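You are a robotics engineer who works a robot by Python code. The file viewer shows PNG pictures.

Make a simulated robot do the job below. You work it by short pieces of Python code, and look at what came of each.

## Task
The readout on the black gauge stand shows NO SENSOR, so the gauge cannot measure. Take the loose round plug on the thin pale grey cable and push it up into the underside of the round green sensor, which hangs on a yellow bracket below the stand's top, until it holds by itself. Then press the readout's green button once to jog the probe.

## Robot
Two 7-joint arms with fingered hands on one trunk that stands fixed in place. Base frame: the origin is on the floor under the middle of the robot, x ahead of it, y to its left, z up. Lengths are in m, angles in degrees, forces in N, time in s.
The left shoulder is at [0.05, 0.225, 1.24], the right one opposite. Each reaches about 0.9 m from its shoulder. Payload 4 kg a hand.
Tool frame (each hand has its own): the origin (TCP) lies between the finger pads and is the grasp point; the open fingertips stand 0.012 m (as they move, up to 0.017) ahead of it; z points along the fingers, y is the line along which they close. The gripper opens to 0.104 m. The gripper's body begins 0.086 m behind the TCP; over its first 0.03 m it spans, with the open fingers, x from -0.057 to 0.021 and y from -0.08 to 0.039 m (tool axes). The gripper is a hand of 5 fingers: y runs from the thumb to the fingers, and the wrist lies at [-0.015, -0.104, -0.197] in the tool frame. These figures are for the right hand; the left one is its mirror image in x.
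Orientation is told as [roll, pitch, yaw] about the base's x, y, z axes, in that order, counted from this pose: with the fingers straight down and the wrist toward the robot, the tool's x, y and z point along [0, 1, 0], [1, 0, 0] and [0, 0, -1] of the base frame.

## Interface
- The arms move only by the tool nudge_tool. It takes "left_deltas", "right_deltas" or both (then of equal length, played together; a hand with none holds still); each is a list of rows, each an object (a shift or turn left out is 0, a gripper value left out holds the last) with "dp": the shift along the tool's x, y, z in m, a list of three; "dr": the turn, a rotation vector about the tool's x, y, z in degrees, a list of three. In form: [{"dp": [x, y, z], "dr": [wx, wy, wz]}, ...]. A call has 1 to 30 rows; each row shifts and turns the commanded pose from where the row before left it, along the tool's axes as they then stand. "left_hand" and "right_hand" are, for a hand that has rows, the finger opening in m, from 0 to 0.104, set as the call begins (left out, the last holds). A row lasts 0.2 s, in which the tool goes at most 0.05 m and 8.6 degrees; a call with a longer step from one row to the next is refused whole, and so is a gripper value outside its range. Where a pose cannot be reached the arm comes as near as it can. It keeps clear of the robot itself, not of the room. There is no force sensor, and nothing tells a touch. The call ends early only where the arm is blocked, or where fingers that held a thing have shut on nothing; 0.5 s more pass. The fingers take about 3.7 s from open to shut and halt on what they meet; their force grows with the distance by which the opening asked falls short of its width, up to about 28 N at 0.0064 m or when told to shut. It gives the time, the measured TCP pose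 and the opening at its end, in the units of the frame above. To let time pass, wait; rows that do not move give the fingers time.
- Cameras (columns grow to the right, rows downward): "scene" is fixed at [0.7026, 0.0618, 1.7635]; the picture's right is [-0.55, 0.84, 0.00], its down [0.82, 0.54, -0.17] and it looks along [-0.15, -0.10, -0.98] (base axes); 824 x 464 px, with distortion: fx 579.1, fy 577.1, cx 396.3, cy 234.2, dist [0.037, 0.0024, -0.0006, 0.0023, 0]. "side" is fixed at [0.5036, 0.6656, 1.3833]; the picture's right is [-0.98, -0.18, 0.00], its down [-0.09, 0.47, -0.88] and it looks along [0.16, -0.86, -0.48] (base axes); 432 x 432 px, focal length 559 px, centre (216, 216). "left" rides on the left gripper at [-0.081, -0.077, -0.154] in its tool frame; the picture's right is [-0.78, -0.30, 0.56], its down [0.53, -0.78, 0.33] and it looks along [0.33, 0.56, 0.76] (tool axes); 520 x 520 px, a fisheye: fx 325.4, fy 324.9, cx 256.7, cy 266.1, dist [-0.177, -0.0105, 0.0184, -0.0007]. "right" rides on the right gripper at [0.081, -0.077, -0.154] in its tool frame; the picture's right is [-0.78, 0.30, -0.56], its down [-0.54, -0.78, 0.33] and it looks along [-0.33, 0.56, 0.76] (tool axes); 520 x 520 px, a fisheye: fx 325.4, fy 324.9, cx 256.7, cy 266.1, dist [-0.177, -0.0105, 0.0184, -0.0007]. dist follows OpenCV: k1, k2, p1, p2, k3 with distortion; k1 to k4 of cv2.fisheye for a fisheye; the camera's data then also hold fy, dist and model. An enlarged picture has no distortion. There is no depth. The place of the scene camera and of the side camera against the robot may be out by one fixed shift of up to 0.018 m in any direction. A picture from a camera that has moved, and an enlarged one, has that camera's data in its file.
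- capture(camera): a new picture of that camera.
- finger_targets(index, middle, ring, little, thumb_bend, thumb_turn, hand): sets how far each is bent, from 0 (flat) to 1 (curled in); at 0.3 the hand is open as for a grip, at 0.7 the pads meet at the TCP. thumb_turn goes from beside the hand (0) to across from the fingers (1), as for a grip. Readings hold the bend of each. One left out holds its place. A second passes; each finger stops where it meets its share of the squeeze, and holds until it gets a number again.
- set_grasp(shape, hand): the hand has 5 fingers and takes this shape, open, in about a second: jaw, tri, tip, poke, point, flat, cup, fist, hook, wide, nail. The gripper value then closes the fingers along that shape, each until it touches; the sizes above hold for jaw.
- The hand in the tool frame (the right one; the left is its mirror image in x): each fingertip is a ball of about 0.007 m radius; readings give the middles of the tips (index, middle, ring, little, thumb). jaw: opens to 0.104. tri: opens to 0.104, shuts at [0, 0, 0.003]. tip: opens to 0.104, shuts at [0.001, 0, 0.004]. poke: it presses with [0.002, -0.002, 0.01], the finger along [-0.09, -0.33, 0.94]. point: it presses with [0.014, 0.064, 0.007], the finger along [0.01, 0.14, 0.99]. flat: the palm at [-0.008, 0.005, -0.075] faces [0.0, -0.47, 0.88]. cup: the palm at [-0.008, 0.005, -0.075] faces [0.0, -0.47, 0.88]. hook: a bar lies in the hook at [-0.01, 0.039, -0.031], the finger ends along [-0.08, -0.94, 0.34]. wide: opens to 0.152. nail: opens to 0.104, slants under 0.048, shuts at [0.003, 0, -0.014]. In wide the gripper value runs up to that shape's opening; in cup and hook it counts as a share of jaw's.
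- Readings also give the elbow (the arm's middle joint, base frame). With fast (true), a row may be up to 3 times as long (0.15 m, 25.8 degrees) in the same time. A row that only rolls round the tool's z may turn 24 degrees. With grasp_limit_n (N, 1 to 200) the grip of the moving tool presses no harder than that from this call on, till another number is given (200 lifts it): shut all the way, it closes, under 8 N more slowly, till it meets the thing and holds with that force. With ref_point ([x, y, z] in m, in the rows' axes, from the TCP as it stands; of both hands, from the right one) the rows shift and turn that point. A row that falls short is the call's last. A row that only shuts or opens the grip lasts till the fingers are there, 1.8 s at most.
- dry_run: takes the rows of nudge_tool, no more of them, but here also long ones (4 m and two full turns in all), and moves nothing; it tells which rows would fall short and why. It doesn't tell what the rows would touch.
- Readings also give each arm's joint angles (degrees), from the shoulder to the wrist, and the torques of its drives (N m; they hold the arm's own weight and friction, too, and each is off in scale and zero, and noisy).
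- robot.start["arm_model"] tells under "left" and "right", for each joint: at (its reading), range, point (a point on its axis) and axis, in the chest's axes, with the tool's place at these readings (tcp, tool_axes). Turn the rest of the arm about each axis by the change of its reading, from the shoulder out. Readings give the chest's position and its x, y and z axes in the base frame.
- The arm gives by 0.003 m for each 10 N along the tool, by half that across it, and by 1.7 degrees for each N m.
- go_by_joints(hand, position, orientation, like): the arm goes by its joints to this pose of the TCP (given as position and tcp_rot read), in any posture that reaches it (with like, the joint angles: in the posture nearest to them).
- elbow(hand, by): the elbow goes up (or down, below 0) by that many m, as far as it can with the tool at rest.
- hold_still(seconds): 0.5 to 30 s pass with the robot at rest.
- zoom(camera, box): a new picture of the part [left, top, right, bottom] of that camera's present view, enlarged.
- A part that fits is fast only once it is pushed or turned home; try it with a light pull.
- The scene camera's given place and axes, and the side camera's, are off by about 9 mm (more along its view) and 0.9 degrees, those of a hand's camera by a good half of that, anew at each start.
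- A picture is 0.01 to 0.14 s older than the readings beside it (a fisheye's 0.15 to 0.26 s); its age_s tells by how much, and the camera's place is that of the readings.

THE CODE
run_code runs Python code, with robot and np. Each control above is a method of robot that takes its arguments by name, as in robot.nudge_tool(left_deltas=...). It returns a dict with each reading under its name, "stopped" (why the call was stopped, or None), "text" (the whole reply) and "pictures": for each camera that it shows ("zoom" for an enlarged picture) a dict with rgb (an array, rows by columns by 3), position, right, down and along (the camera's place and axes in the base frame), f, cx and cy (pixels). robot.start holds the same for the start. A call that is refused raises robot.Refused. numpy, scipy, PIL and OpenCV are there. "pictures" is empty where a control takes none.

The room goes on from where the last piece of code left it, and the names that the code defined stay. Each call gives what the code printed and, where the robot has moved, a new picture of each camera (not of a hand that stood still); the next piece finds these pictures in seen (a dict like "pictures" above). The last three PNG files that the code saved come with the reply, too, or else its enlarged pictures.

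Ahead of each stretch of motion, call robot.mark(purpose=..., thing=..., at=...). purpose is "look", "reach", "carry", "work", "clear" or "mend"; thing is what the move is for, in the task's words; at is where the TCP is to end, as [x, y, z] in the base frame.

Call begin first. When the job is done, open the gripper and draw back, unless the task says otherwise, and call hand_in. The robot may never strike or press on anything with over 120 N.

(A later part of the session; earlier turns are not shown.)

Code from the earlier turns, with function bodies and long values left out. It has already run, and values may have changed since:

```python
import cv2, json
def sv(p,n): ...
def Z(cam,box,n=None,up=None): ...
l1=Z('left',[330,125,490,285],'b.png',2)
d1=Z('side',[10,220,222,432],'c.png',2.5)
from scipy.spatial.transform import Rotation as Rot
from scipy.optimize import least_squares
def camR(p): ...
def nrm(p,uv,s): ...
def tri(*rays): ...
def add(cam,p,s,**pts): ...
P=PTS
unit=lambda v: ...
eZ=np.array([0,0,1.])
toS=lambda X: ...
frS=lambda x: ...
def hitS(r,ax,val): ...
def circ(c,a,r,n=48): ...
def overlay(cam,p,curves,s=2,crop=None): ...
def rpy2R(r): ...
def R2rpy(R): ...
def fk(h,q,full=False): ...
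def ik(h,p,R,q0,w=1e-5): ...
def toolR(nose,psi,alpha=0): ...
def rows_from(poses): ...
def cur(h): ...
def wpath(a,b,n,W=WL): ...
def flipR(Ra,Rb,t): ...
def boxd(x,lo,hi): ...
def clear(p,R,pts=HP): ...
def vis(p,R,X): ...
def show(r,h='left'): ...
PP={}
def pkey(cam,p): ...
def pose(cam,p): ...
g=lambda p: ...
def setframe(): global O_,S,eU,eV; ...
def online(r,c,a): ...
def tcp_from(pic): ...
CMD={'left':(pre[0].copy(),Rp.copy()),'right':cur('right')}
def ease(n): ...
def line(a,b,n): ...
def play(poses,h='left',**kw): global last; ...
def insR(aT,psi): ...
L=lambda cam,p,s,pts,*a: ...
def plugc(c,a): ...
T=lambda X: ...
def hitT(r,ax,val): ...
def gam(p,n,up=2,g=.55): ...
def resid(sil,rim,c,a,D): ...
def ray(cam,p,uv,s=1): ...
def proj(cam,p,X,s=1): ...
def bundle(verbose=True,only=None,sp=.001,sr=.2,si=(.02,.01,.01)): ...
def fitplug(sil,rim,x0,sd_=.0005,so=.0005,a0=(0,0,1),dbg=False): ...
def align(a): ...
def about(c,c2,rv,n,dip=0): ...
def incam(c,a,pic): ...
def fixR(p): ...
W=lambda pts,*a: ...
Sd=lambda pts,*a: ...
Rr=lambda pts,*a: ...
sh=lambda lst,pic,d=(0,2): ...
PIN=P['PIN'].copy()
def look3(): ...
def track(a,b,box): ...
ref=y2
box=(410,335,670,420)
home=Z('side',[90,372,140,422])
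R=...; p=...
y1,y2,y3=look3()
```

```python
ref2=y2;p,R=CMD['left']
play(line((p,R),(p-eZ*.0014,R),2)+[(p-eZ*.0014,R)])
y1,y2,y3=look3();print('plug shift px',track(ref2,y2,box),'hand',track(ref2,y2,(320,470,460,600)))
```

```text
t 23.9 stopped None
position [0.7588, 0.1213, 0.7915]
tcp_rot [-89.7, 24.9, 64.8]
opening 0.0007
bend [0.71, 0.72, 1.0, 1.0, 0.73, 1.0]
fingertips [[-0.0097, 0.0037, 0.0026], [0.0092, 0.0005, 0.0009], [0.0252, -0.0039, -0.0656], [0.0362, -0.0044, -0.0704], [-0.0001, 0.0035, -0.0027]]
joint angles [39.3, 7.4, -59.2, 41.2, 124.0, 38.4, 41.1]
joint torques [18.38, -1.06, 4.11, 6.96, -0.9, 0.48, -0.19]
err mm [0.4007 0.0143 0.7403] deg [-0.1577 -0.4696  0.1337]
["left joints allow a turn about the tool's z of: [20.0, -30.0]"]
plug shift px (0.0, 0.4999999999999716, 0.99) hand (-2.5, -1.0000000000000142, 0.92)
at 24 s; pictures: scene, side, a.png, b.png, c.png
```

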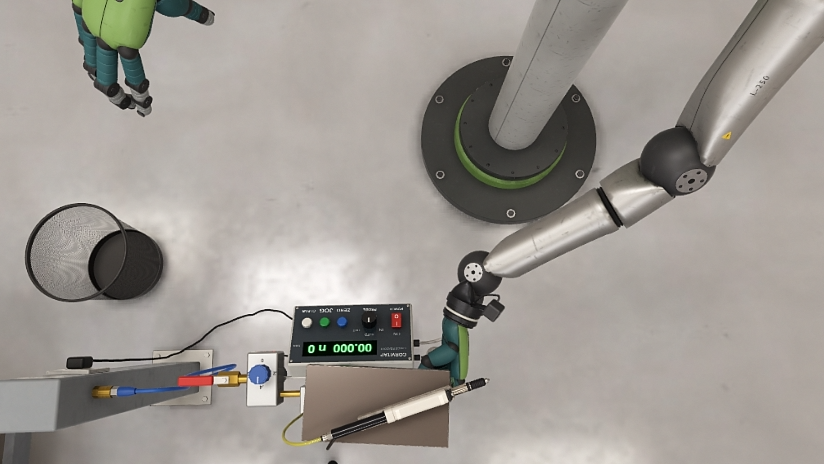

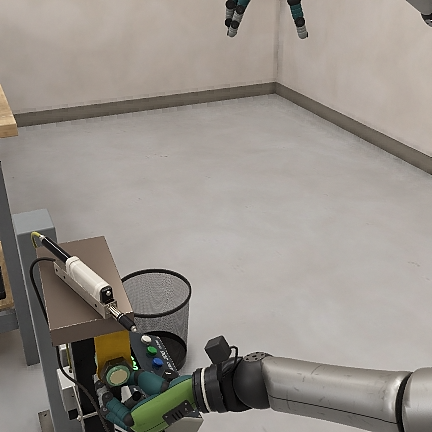

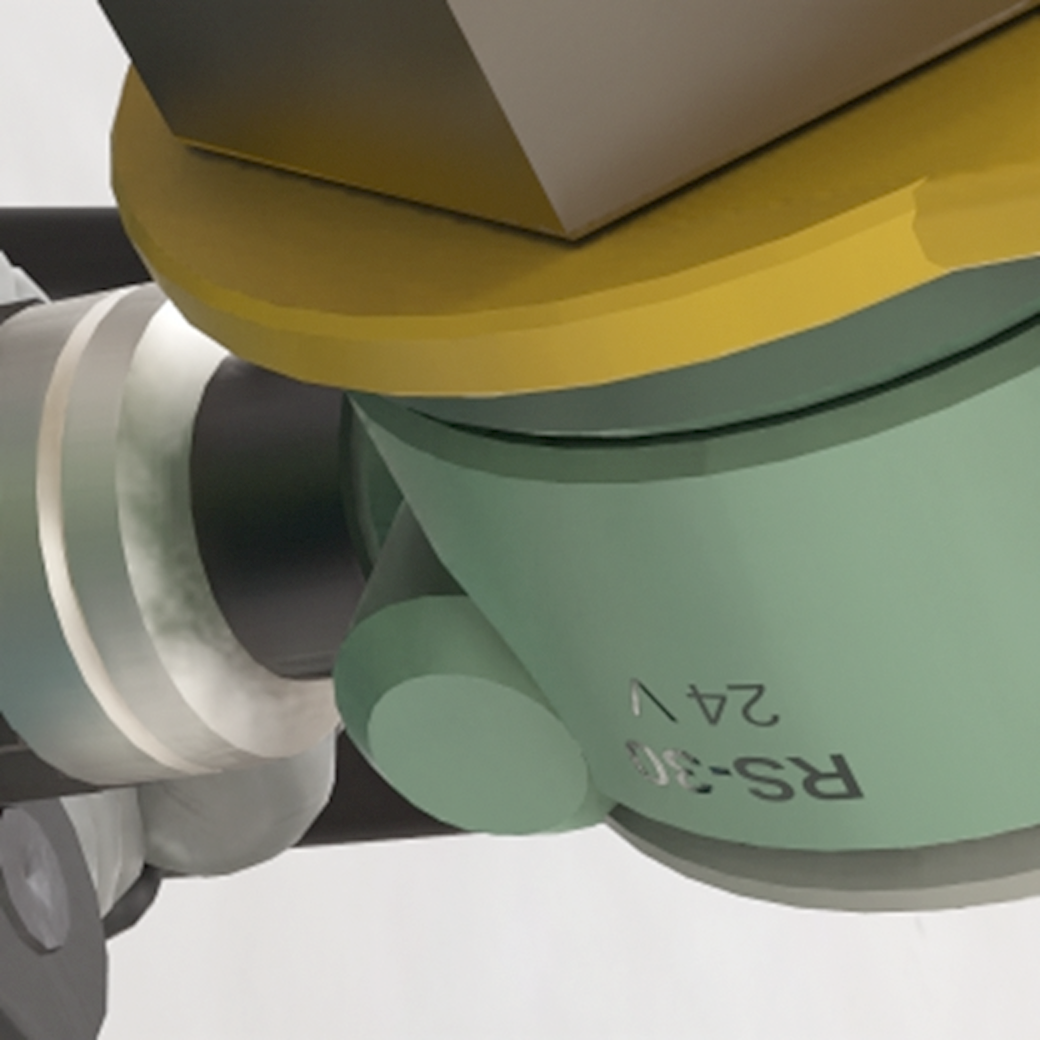

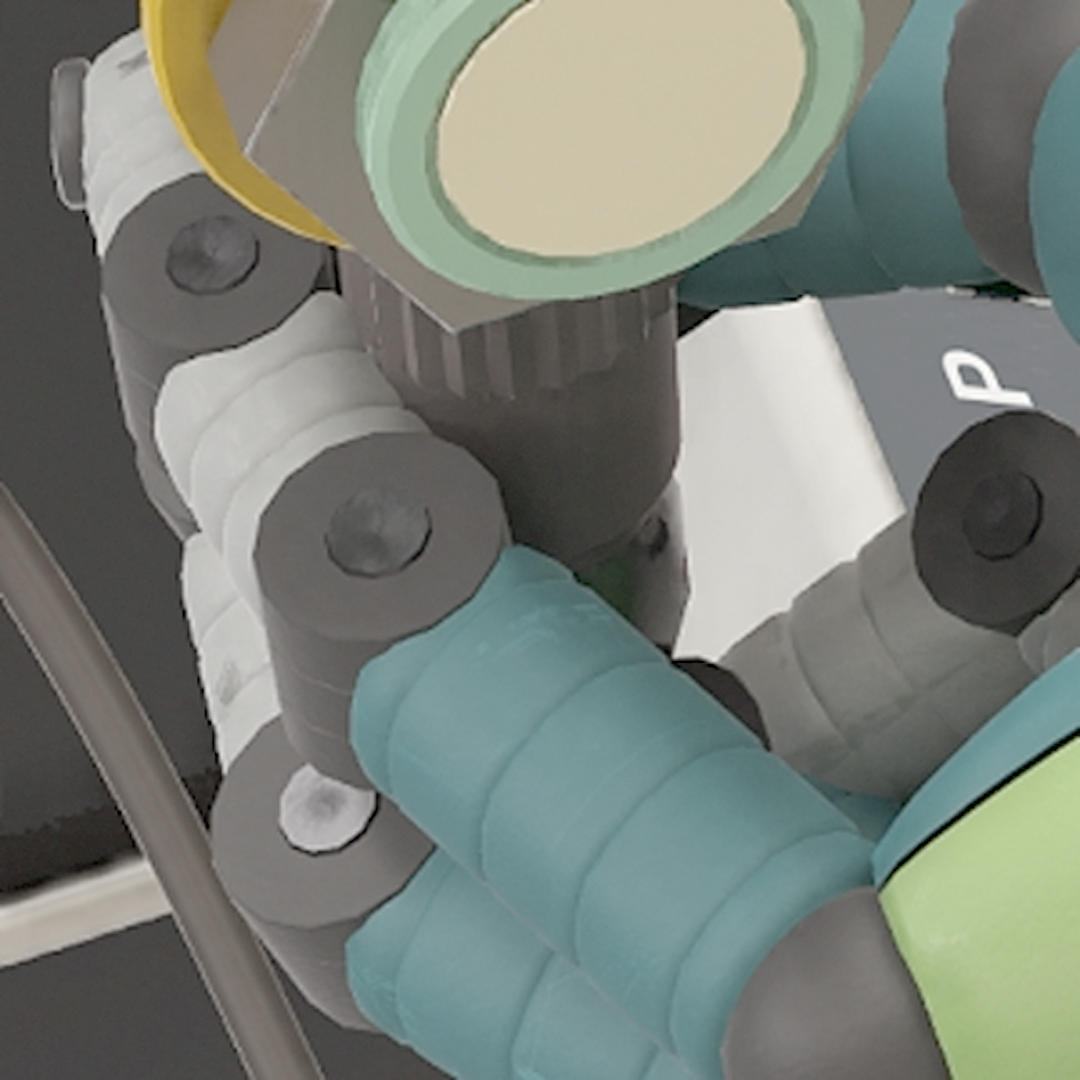

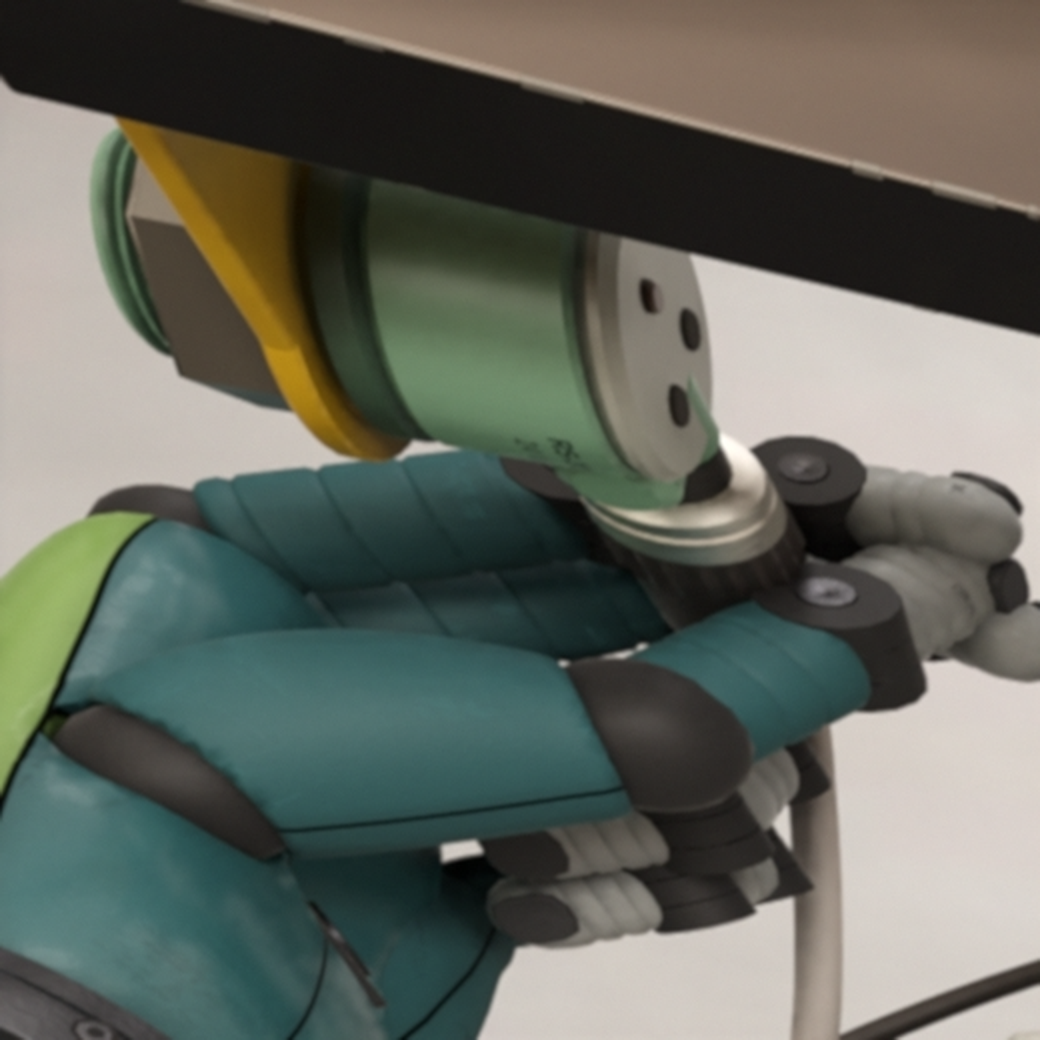

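```python
p,R=CMD['left']
out_=p-R[:,2]*.12+eZ*.002
robot.mark(purpose='clear',thing='round plug',at=[float(x) for x in out_])
pn=p+eZ*.0018
play(line((p,R),(pn,R),3)+line((pn,R),(pn-R[:,2]*.005+unit(R[:,1]*[1,1,0])*.003,R),8),left_hand=0.06)
y1=Z('left',[190,205,350,365]);gam(y1,'a.png',g=.7)
y2=Z('side',[90,372,140,422]);gam(y2,'b.png',2.5);print('plug shift px',track(ref2,y2,box))
y3=Z('right',[0,168,40,208],'c.png',2)
```

```text
t 27.1 stopped None
position [0.756, 0.1258, 0.7923]
tcp_rot [-89.1, 25.0, 64.9]
opening 0.0606
bend [0.47, 0.47, 0.95, 0.96, 0.47, 1.0]
fingertips [[-0.0077, 0.0369, 0.0043], [0.0086, 0.037, 0.0041], [0.0252, -0.006, -0.0552], [0.0374, -0.0079, -0.0614], [0.0001, -0.0371, 0.0024]]
joint angles [38.5, 8.6, -58.6, 43.5, 125.1, 38.7, 39.4]
joint torques [16.4, 0.51, 3.97, 5.25, -0.79, 0.21, -0.13]
err mm [ 0.8418 -0.3515 -0.3264] deg [-0.017   0.0653 -0.0192]
["left joints allow a turn about the tool's z of: [20.0, -30.0]"]
plug shift px (408.0, 340.5, 0.65)
at 27 s; pictures: scene, left, side, a.png, b.png, c.png
```

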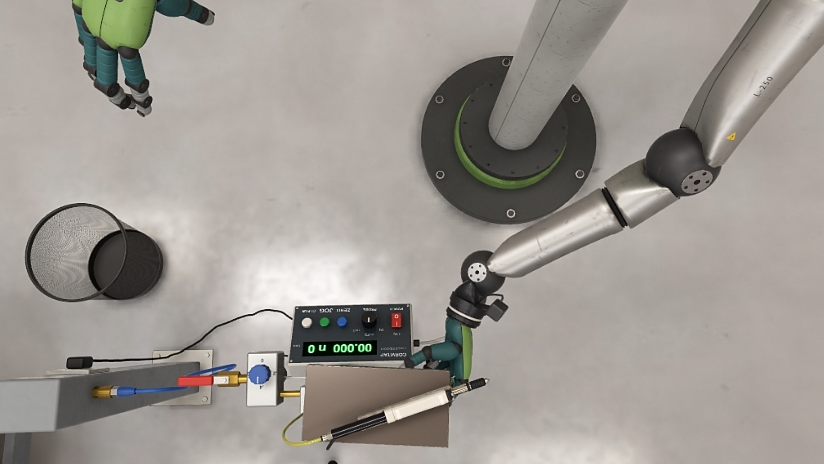

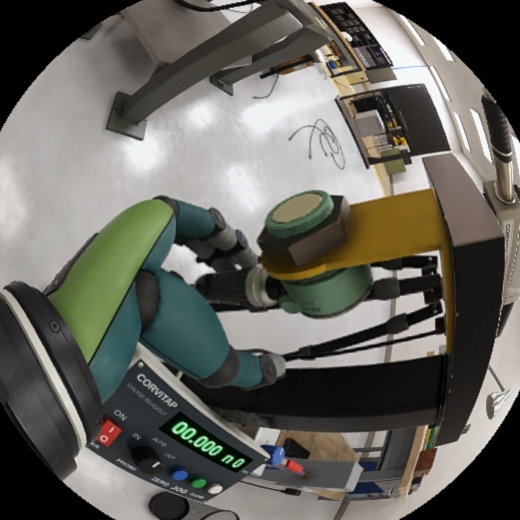

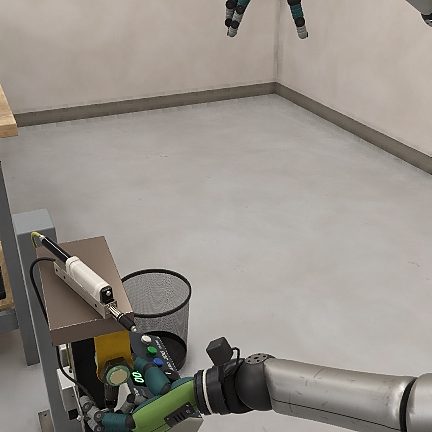

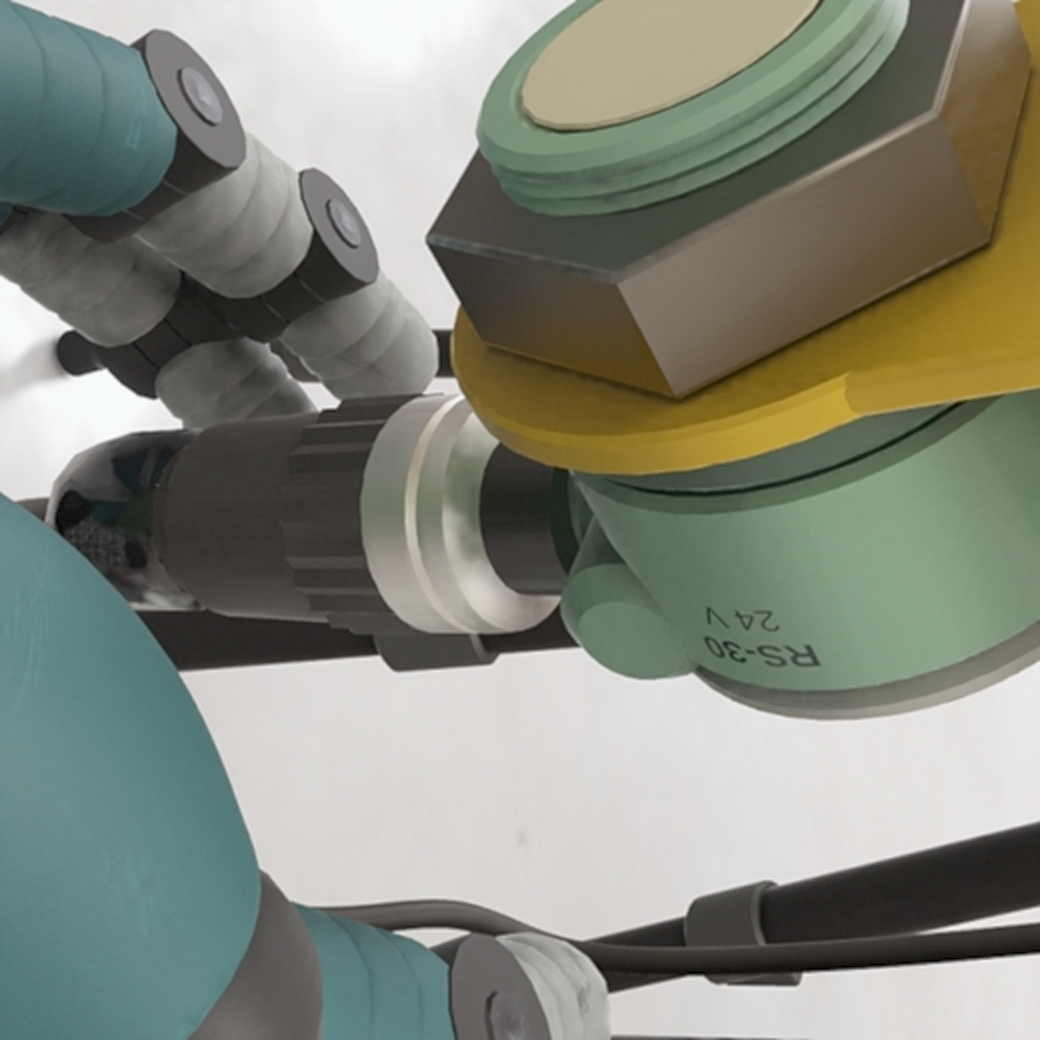

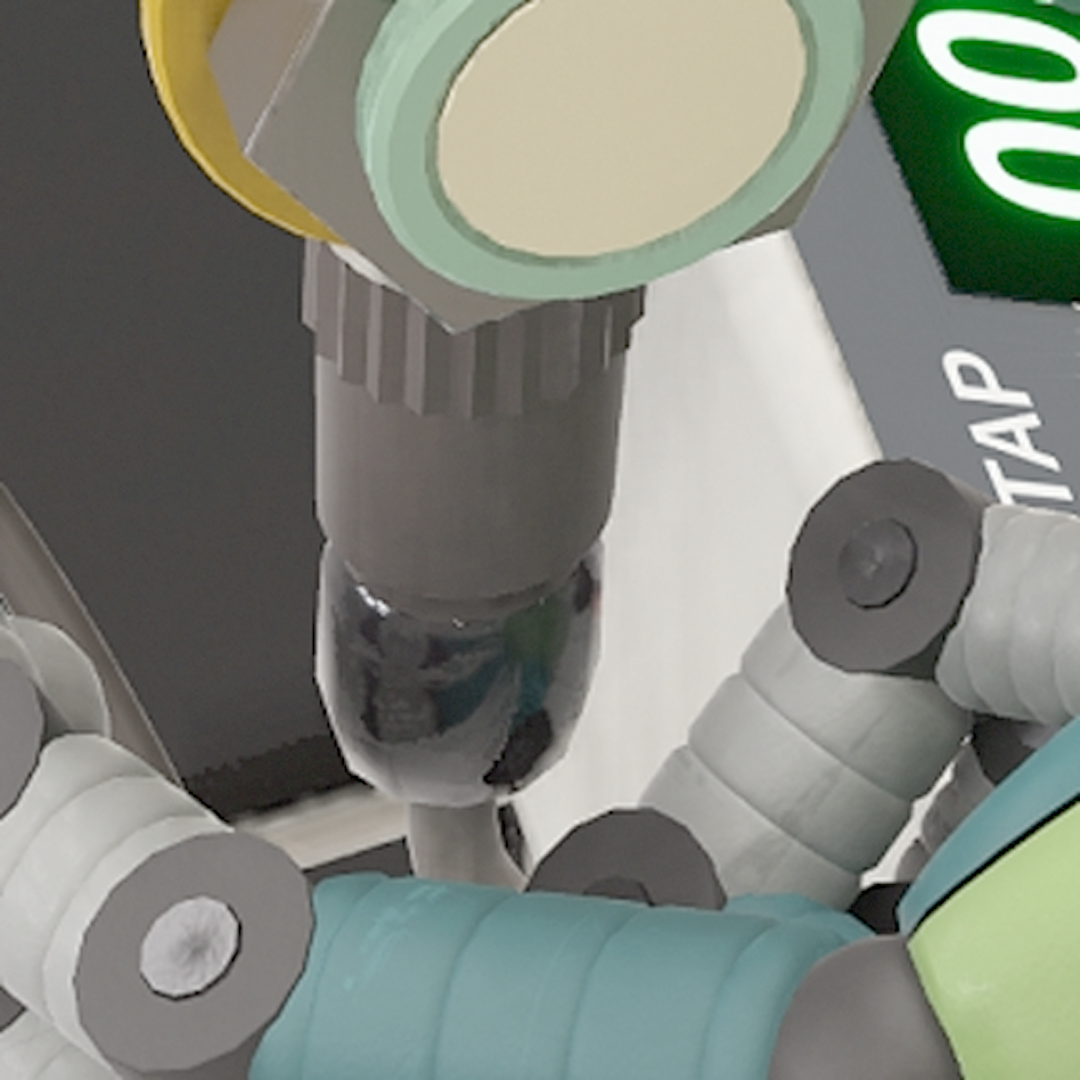

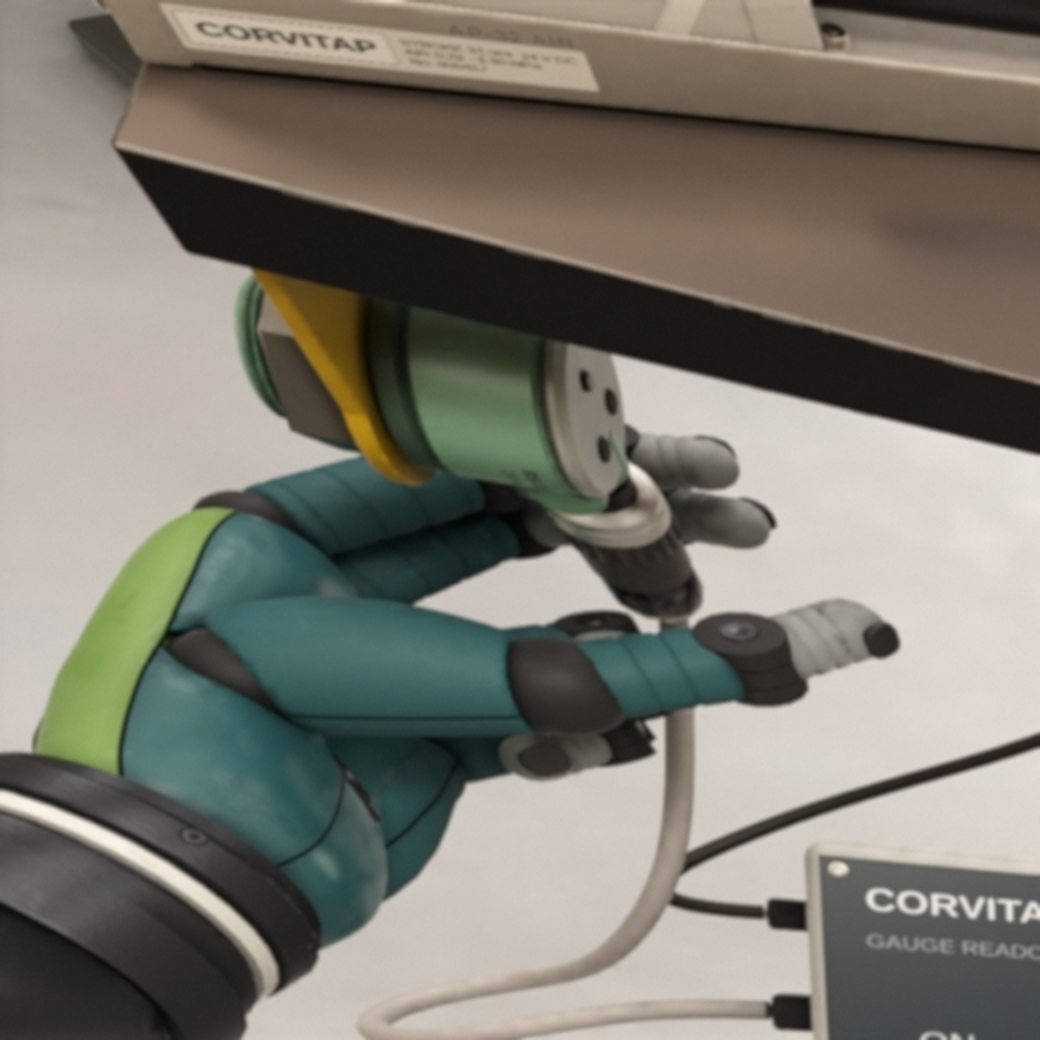

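```python
def locate(pic,s,cam='left',**pts):
    k=pkey(cam,pic)
    def f(v):
        PP[k]=v/1000;return np.r_[((proj(cam,pic,np.array([P[n] for n in pts]),s)-np.array(list(pts.values())))/2).ravel(),v[:3]/1.5,v[3:]/4]
    r=least_squares(f,np.zeros(6));PP[k]=r.x/1000;print('loc',r.fun.round(1))
locate(y1,2,N1=(937,110),N2=(618,281),N3=(426,243),Z0=(715,651),BS=(633,640))
W=lambda pts,*a:L('left',y1,2,pts,*a);Sd=lambda pts,*a:L('side',y2,2.5,pts,*a)
sl=W([(345,398),(420,396),(350,634),(410,633)],'rk')+W([(215,424),(230,613)],'r42')
rl=W([(480,510),(490,465),(490,565),(520,594)],'hn','rn')+W([(360,510),(372,450),(372,580)],'hk','rr')+W([(282,545),(284,500)],'he','rk')+W([(155,520),(170,465),(172,580)],'hb','r42')+W([(550,510),(555,550)],'0','rn')
ss=Sd([(304,290),(645,300)],'rk')+Sd([(316,400),(624,400)],'r32')+Sd([(318,500),(613,510)],'r42')
rs=Sd([(410,414),(485,417),(520,412),(355,385),(575,390)],'he','rk')+Sd([(460,602),(380,585),(550,581)],'hb','r42')
c3,a3,_=fitplug(sl+ss,rl+rs,PIN+eZ*.005,sd_=.0001,so=.0004);print((c3-PIN)*1000,a3,np.degrees(np.arccos(a3[2])))
k1=Z('left',[250,250,320,320]);gam(k1,'a.png',g=.5)
pT,RT=cur('left')
for h in(.03,.045,.064):print(T(c3-a3*h))
```

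```text
loc [-0.3  1.1  0.1  0.4 -0.3 -1.9  0.6 -1.6 -0.   1.9  0.1 -0.   0.4  0.5  0.   0.6]
rms 1.04 sd [0.48 0.12 0.32] [0.31 0.23] offs [ 0.11 -0.36  0.38  0.    0.    0.  ]
[ 0.1623 -0.2576  4.982 ] [-0.0831 -0.1042  0.9911] 7.658444592329621
[-0.0104  0.0055 -0.0227]
[ 0.0023  0.0136 -0.022 ]
[ 0.0183  0.0238 -0.0212]
at 27 s; pictures: a.png
```

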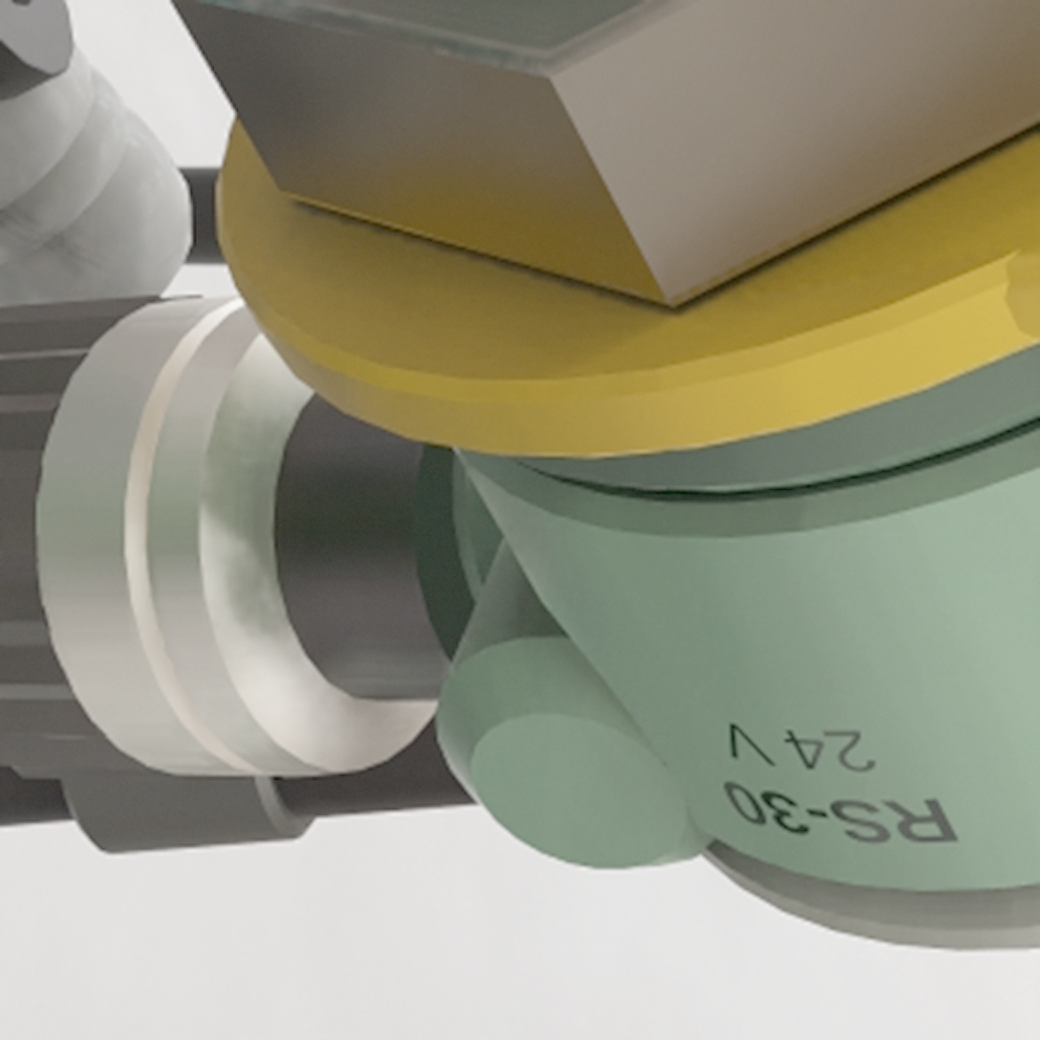

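```python
p,R=CMD['left'];yh=unit(R[:,1]*[1,1,0])
ds=[.002,.005,.009,.014,.021,.031,.045,.062,.079,.093,.10]
ps_=[(p-R[:,2]*d+yh*.009*min(1,d/.014),R) for d in ds]
robot.mark(purpose='clear',thing='round plug',at=[float(x) for x in ps_[-1][0]])
play(ps_,left_hand=0.09)
ref3=y2
y2=Z('side',[90,372,140,422]);gam(y2,'b.png',2.5);print('plug shift px',track(ref3,y2,(330,340,620,620)))
y1=Z('left',[250,250,400,400]);gam(y1,'a.png',g=.7)
y3=Z('right',[0,168,50,218],'c.png',2)
```

```text
t 29.6 stopped None
position [0.6698, 0.176, 0.7948]
tcp_rot [-89.1, 25.0, 65.0]
opening 0.0906
bend [0.36, 0.35, 0.95, 0.96, 0.35, 0.98]
fingertips [[-0.0077, 0.0521, 0.0043], [0.0083, 0.0525, 0.0043], [0.0252, -0.006, -0.0552], [0.0362, -0.0082, -0.0625], [0.0, -0.0527, 0.003]]
joint angles [27.1, 24.7, -59.2, 71.2, 130.9, 46.8, 33.2]
joint torques [13.6, 2.34, 4.89, 5.33, -0.88, 0.2, -0.17]
err mm [ 1.1034 -1.2865  0.8402] deg [-0.017   0.0653  0.0808]
["left joints allow a turn about the tool's z of: [80.0, -30.0]"]
plug shift px (-0.4999999999999716, 0.0, 0.96)
at 30 s; pictures: scene, left, side, b.png, a.png, c.png
```

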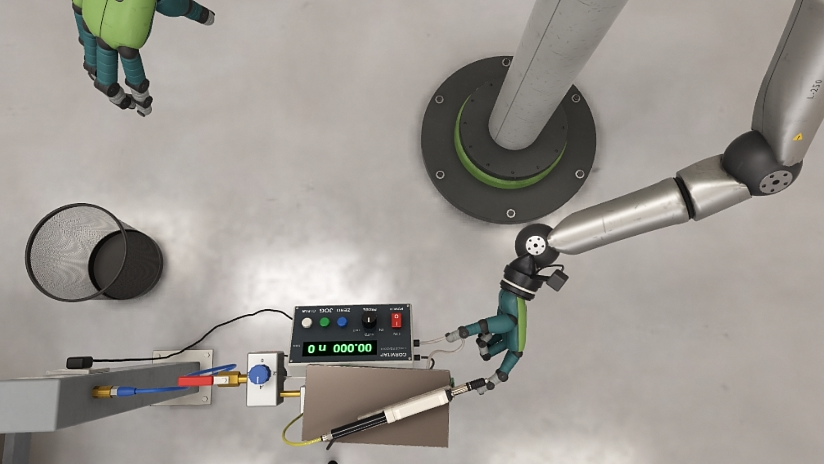

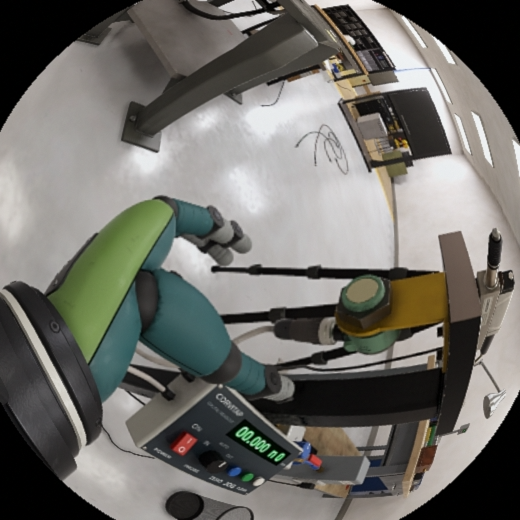

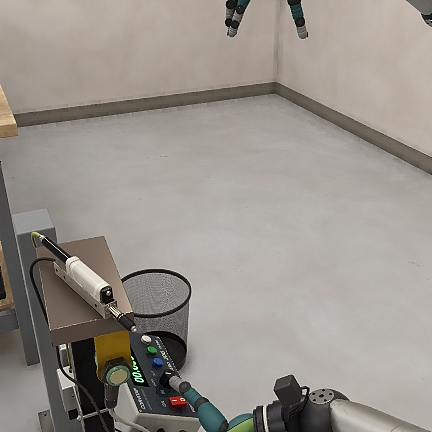

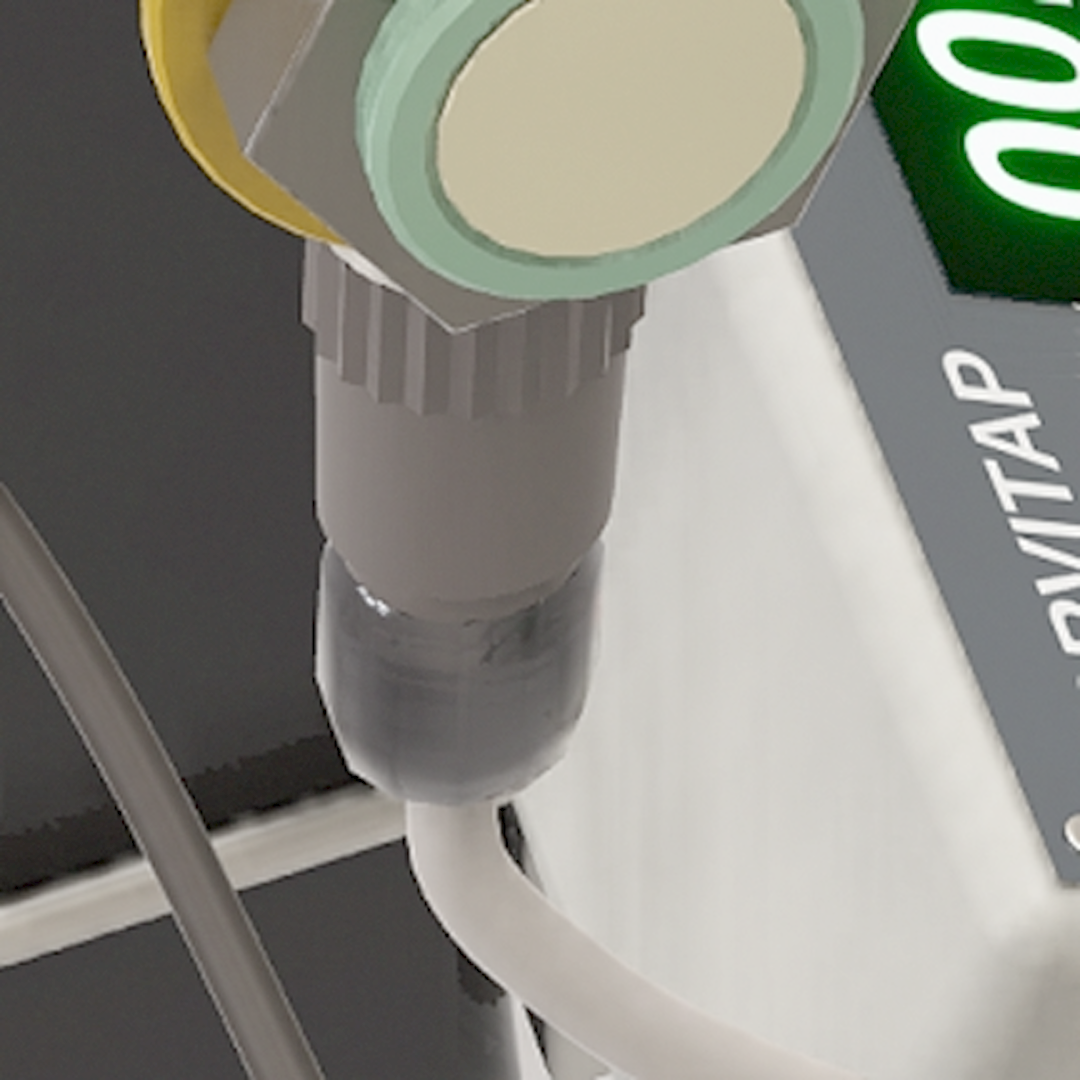

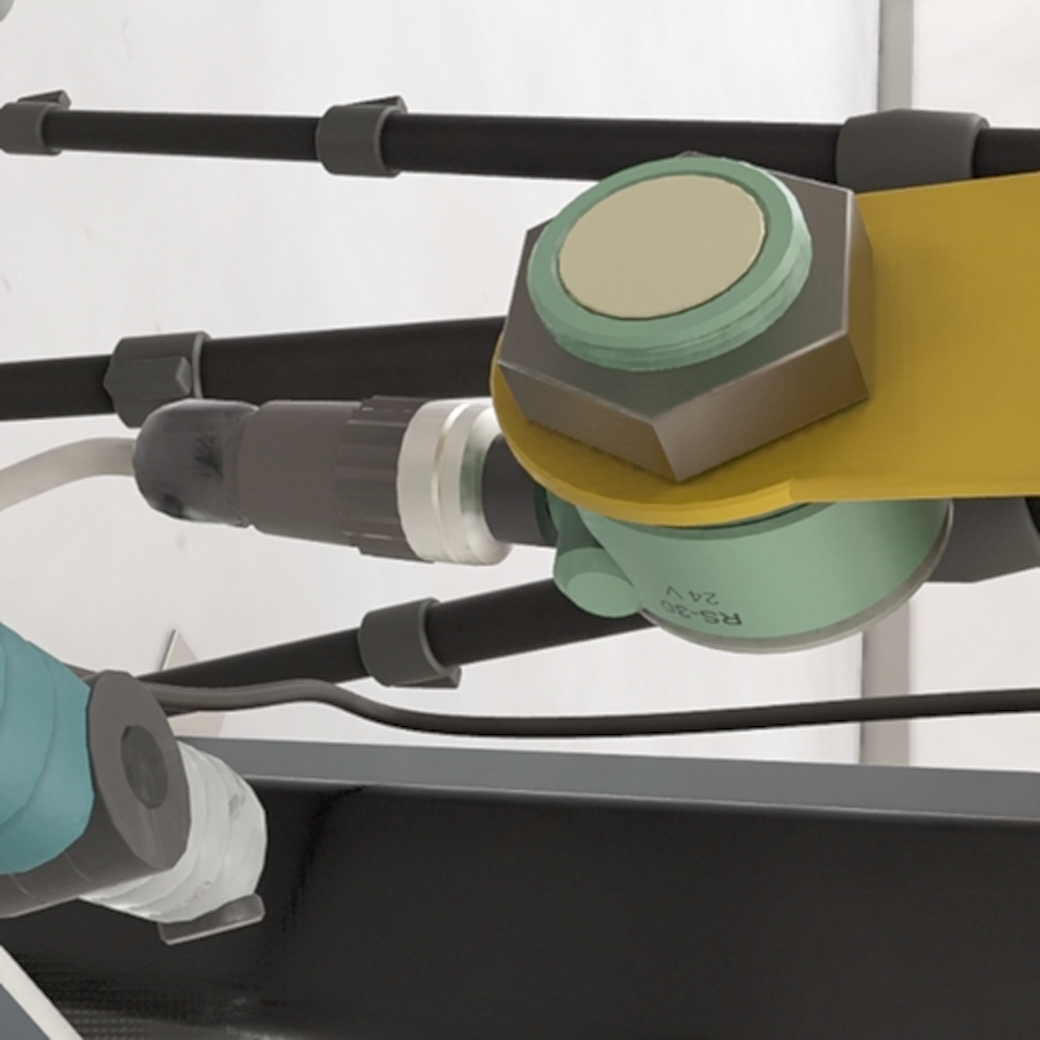

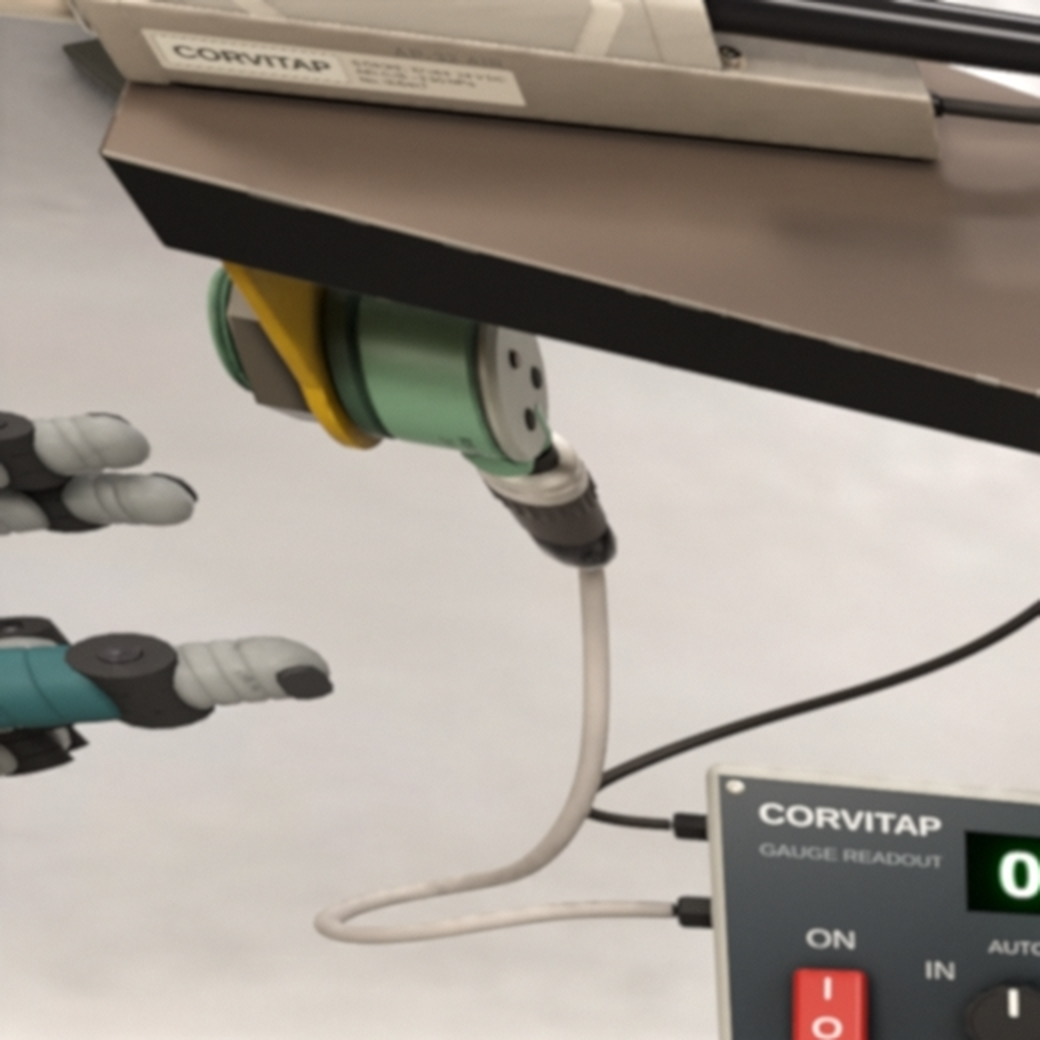

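```python
pp=np.array([P[k] for k in 'ABCD']);n=np.linalg.svd(pp-pp.mean(0))[2][2];n*=np.sign(n[2]);G=P['G'].copy();print(n,G,(G-pp.mean(0))@n)
TIP=np.array([.014,.064,.007]);FD=unit([.01,.14,.99]);WR=np.array([-.015,-.104,-.197]);SHR=np.array([.05,-.225,1.24])
def pressR(el,hd,spin):
    f=np.array([np.cos(np.radians(el))*np.cos(np.radians(hd)),np.cos(np.radians(el))*np.sin(np.radians(hd)),-np.sin(np.radians(el))])
    y=np.array([np.cos(np.radians(spin)),np.sin(np.radians(spin)),.5])
    return Rot.align_vectors([f,unit(y-f*(y@f))],[FD,unit(np.array([0,1,0])-FD*FD[1])])[0].as_matrix()
KP=np.array([[-.058,.03,-.012],[-.058,-.03,-.012],[0,.03,-.012],[.028,-.03,-.012]])
for a in[(60,34,34),(60,34,10),(60,34,-5),(62,25,5),(62,25,-5),(65,25,0),(65,20,0)]:
    R=pressR(*a);p=G-n*.004-R@TIP
    print(a,'wrist',np.linalg.norm(p+R@WR-SHR).round(4),'ang',np.degrees(np.arccos(-(R@FD)@n)).round(1),'knuckles',((KP-TIP)@R.T@n).round(3),R2rpy(R).round(0))
Rg=pressR(62,28,0);hov=(G+n*.03-Rg@TIP,Rg)
CMD['right']=cur('right')
ps_=line(CMD['right'],hov,18);e=ease(18)
ps_=[(p+n*.05*np.sin(np.pi*t**1.6)*np.array([1,1,0]),R) for (p,R),t in zip(ps_,e)]
HR=np.vstack([KP,TIP,[.081,-.077,-.154],[.02,.06,-.09],WR])
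for p,R in ps_[2::3]:
    x=toS(p+HR@R.T);print(x[4],'maxV',x[:,0].max().round(3),'U',x[:,1].min().round(3),x[:,1].max().round(3))
rw=rows_from([CMD['right']]+ps_+[(G-n*.008-Rg@TIP,Rg)]);print(max(np.linalg.norm(r['dp']) for r in rw))
print(robot.dry_run(right_deltas=rw)['text'])
print('column top',hitS(ray('left',l1,(553,115),2),0,.03),toS(tri(ray('left',l1,(553,115),2),ray('side',d1,(38,77),2.5))[0]),toS(tri(ray('left',l1,(706,92),2),ray('side',d1,(226,35),2.5))[0]))
```

```text
[-0.4094 -0.2826  0.8675] [ 0.7506 -0.0713  0.6769] 0.006200222053386577
(60, 34, 34) wrist 0.6848 ang 0.4 knuckles [0.025 0.033 0.024 0.031] [ -1. -22.  34.]
(60, 34, 10) wrist 0.6642 ang 0.4 knuckles [0.024 0.033 0.024 0.031] [ 11. -20.  11.]
(60, 34, -5) wrist 0.6562 ang 0.4 knuckles [0.024 0.032 0.024 0.031] [ 17. -17.  -2.]
(62, 25, 5) wrist 0.6559 ang 5.0 knuckles [0.03  0.039 0.025 0.03 ] [  8. -19.   6.]
(62, 25, -5) wrist 0.6532 ang 5.0 knuckles [0.03  0.037 0.024 0.029] [ 12. -17.  -3.]
(65, 25, 0) wrist 0.652 ang 6.5 knuckles [0.033 0.044 0.026 0.034] [  9. -15.   2.]
(65, 20, 0) wrist 0.6514 ang 8.3 knuckles [0.035 0.045 0.026 0.032] [  7. -16.   2.]
[-0.2475 -0.3323  1.1652] maxV -0.247 U -0.377 -0.203
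[-0.2218 -0.3098  1.0745] maxV -0.222 U -0.355 -0.182
[-0.1903 -0.2794  0.9507] maxV -0.19 U -0.326 -0.155
[-0.1477 -0.2482  0.8269] maxV -0.148 U -0.296 -0.126
[-0.1011 -0.2244  0.7362] maxV -0.101 U -0.273 -0.104
[-0.0814 -0.2155  0.703 ] maxV -0.081 U -0.264 -0.096
0.04780052709151902
every row is in reach
right fingertips at the last pose, as now bent (base frame): [[0.748, -0.078, 0.669], [0.751, -0.094, 0.665], [0.752, -0.111, 0.666], [0.746, -0.13, 0.68], [0.637, -0.088, 0.634]]
column top [ 0.03   -0.3767  0.958 ] [ 0.1389 -0.6731  0.7107] [ 0.0521 -0.6759  0.7133]
at 30 s; pictures: scene, side
```

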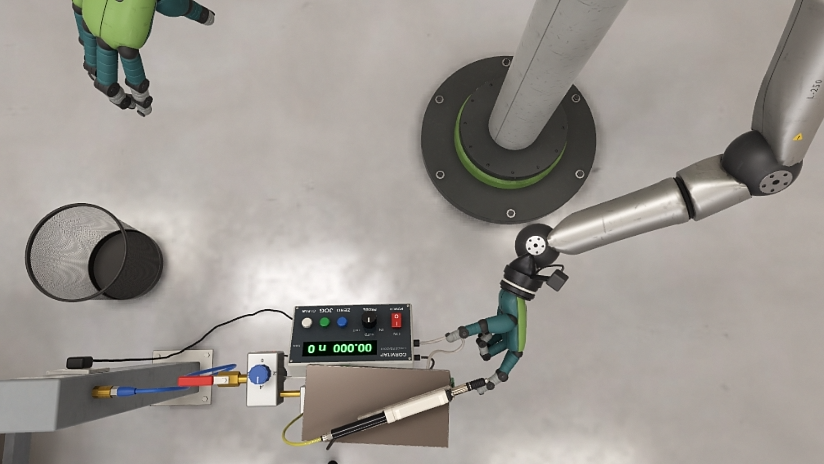

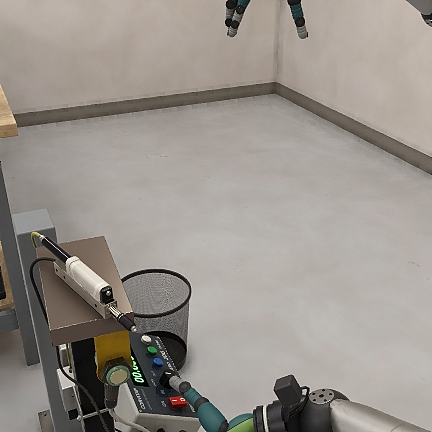

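```python
robot.mark(purpose='reach',thing="readout's green button",at=[float(x) for x in hov[0]])
last=robot.set_grasp(shape='point',hand='right')
play(ps_,h='right')
y2b=Z('side',[90,372,140,422]);print('plug shift px',track(y2,y2b,(330,340,620,620)))
b1=Z('side',[125,300,205,380],'a.png',2)
b2=Z('scene',[270,280,390,348],'b.png',1.5)
b3=Z('right',[180,170,340,330],'c.png',2)
```

```text
t 35.3 stopped None
position [0.6772, -0.0952, 0.6855]
tcp_rot [11.0, -17.2, 2.6]
opening 0.0001
bend [0.28, 1.0, 1.0, 1.0, 0.98, 0.87]
fingertips [[0.013, 0.0609, 0.0018], [-0.0102, -0.0072, -0.0583], [-0.0252, -0.0082, -0.0623], [-0.0371, -0.0094, -0.0671], [0.0183, 0.0304, -0.0268]]
joint angles [37.8, 16.8, -62.5, 53.5, -6.5, -21.6, 74.0]
joint torques [16.3, 0.1, 4.45, 5.09, -0.42, 0.4, 0.05]
err mm [ 0.5937  1.9955 -2.3087] deg [-0.3345  0.1374  0.329 ]
["right joints allow a turn about the tool's z of: [90.0, -60.0]"]
plug shift px (0.0, 0.0, 1.0)
at 35 s; pictures: scene, right, side, a.png, b.png, c.png
```

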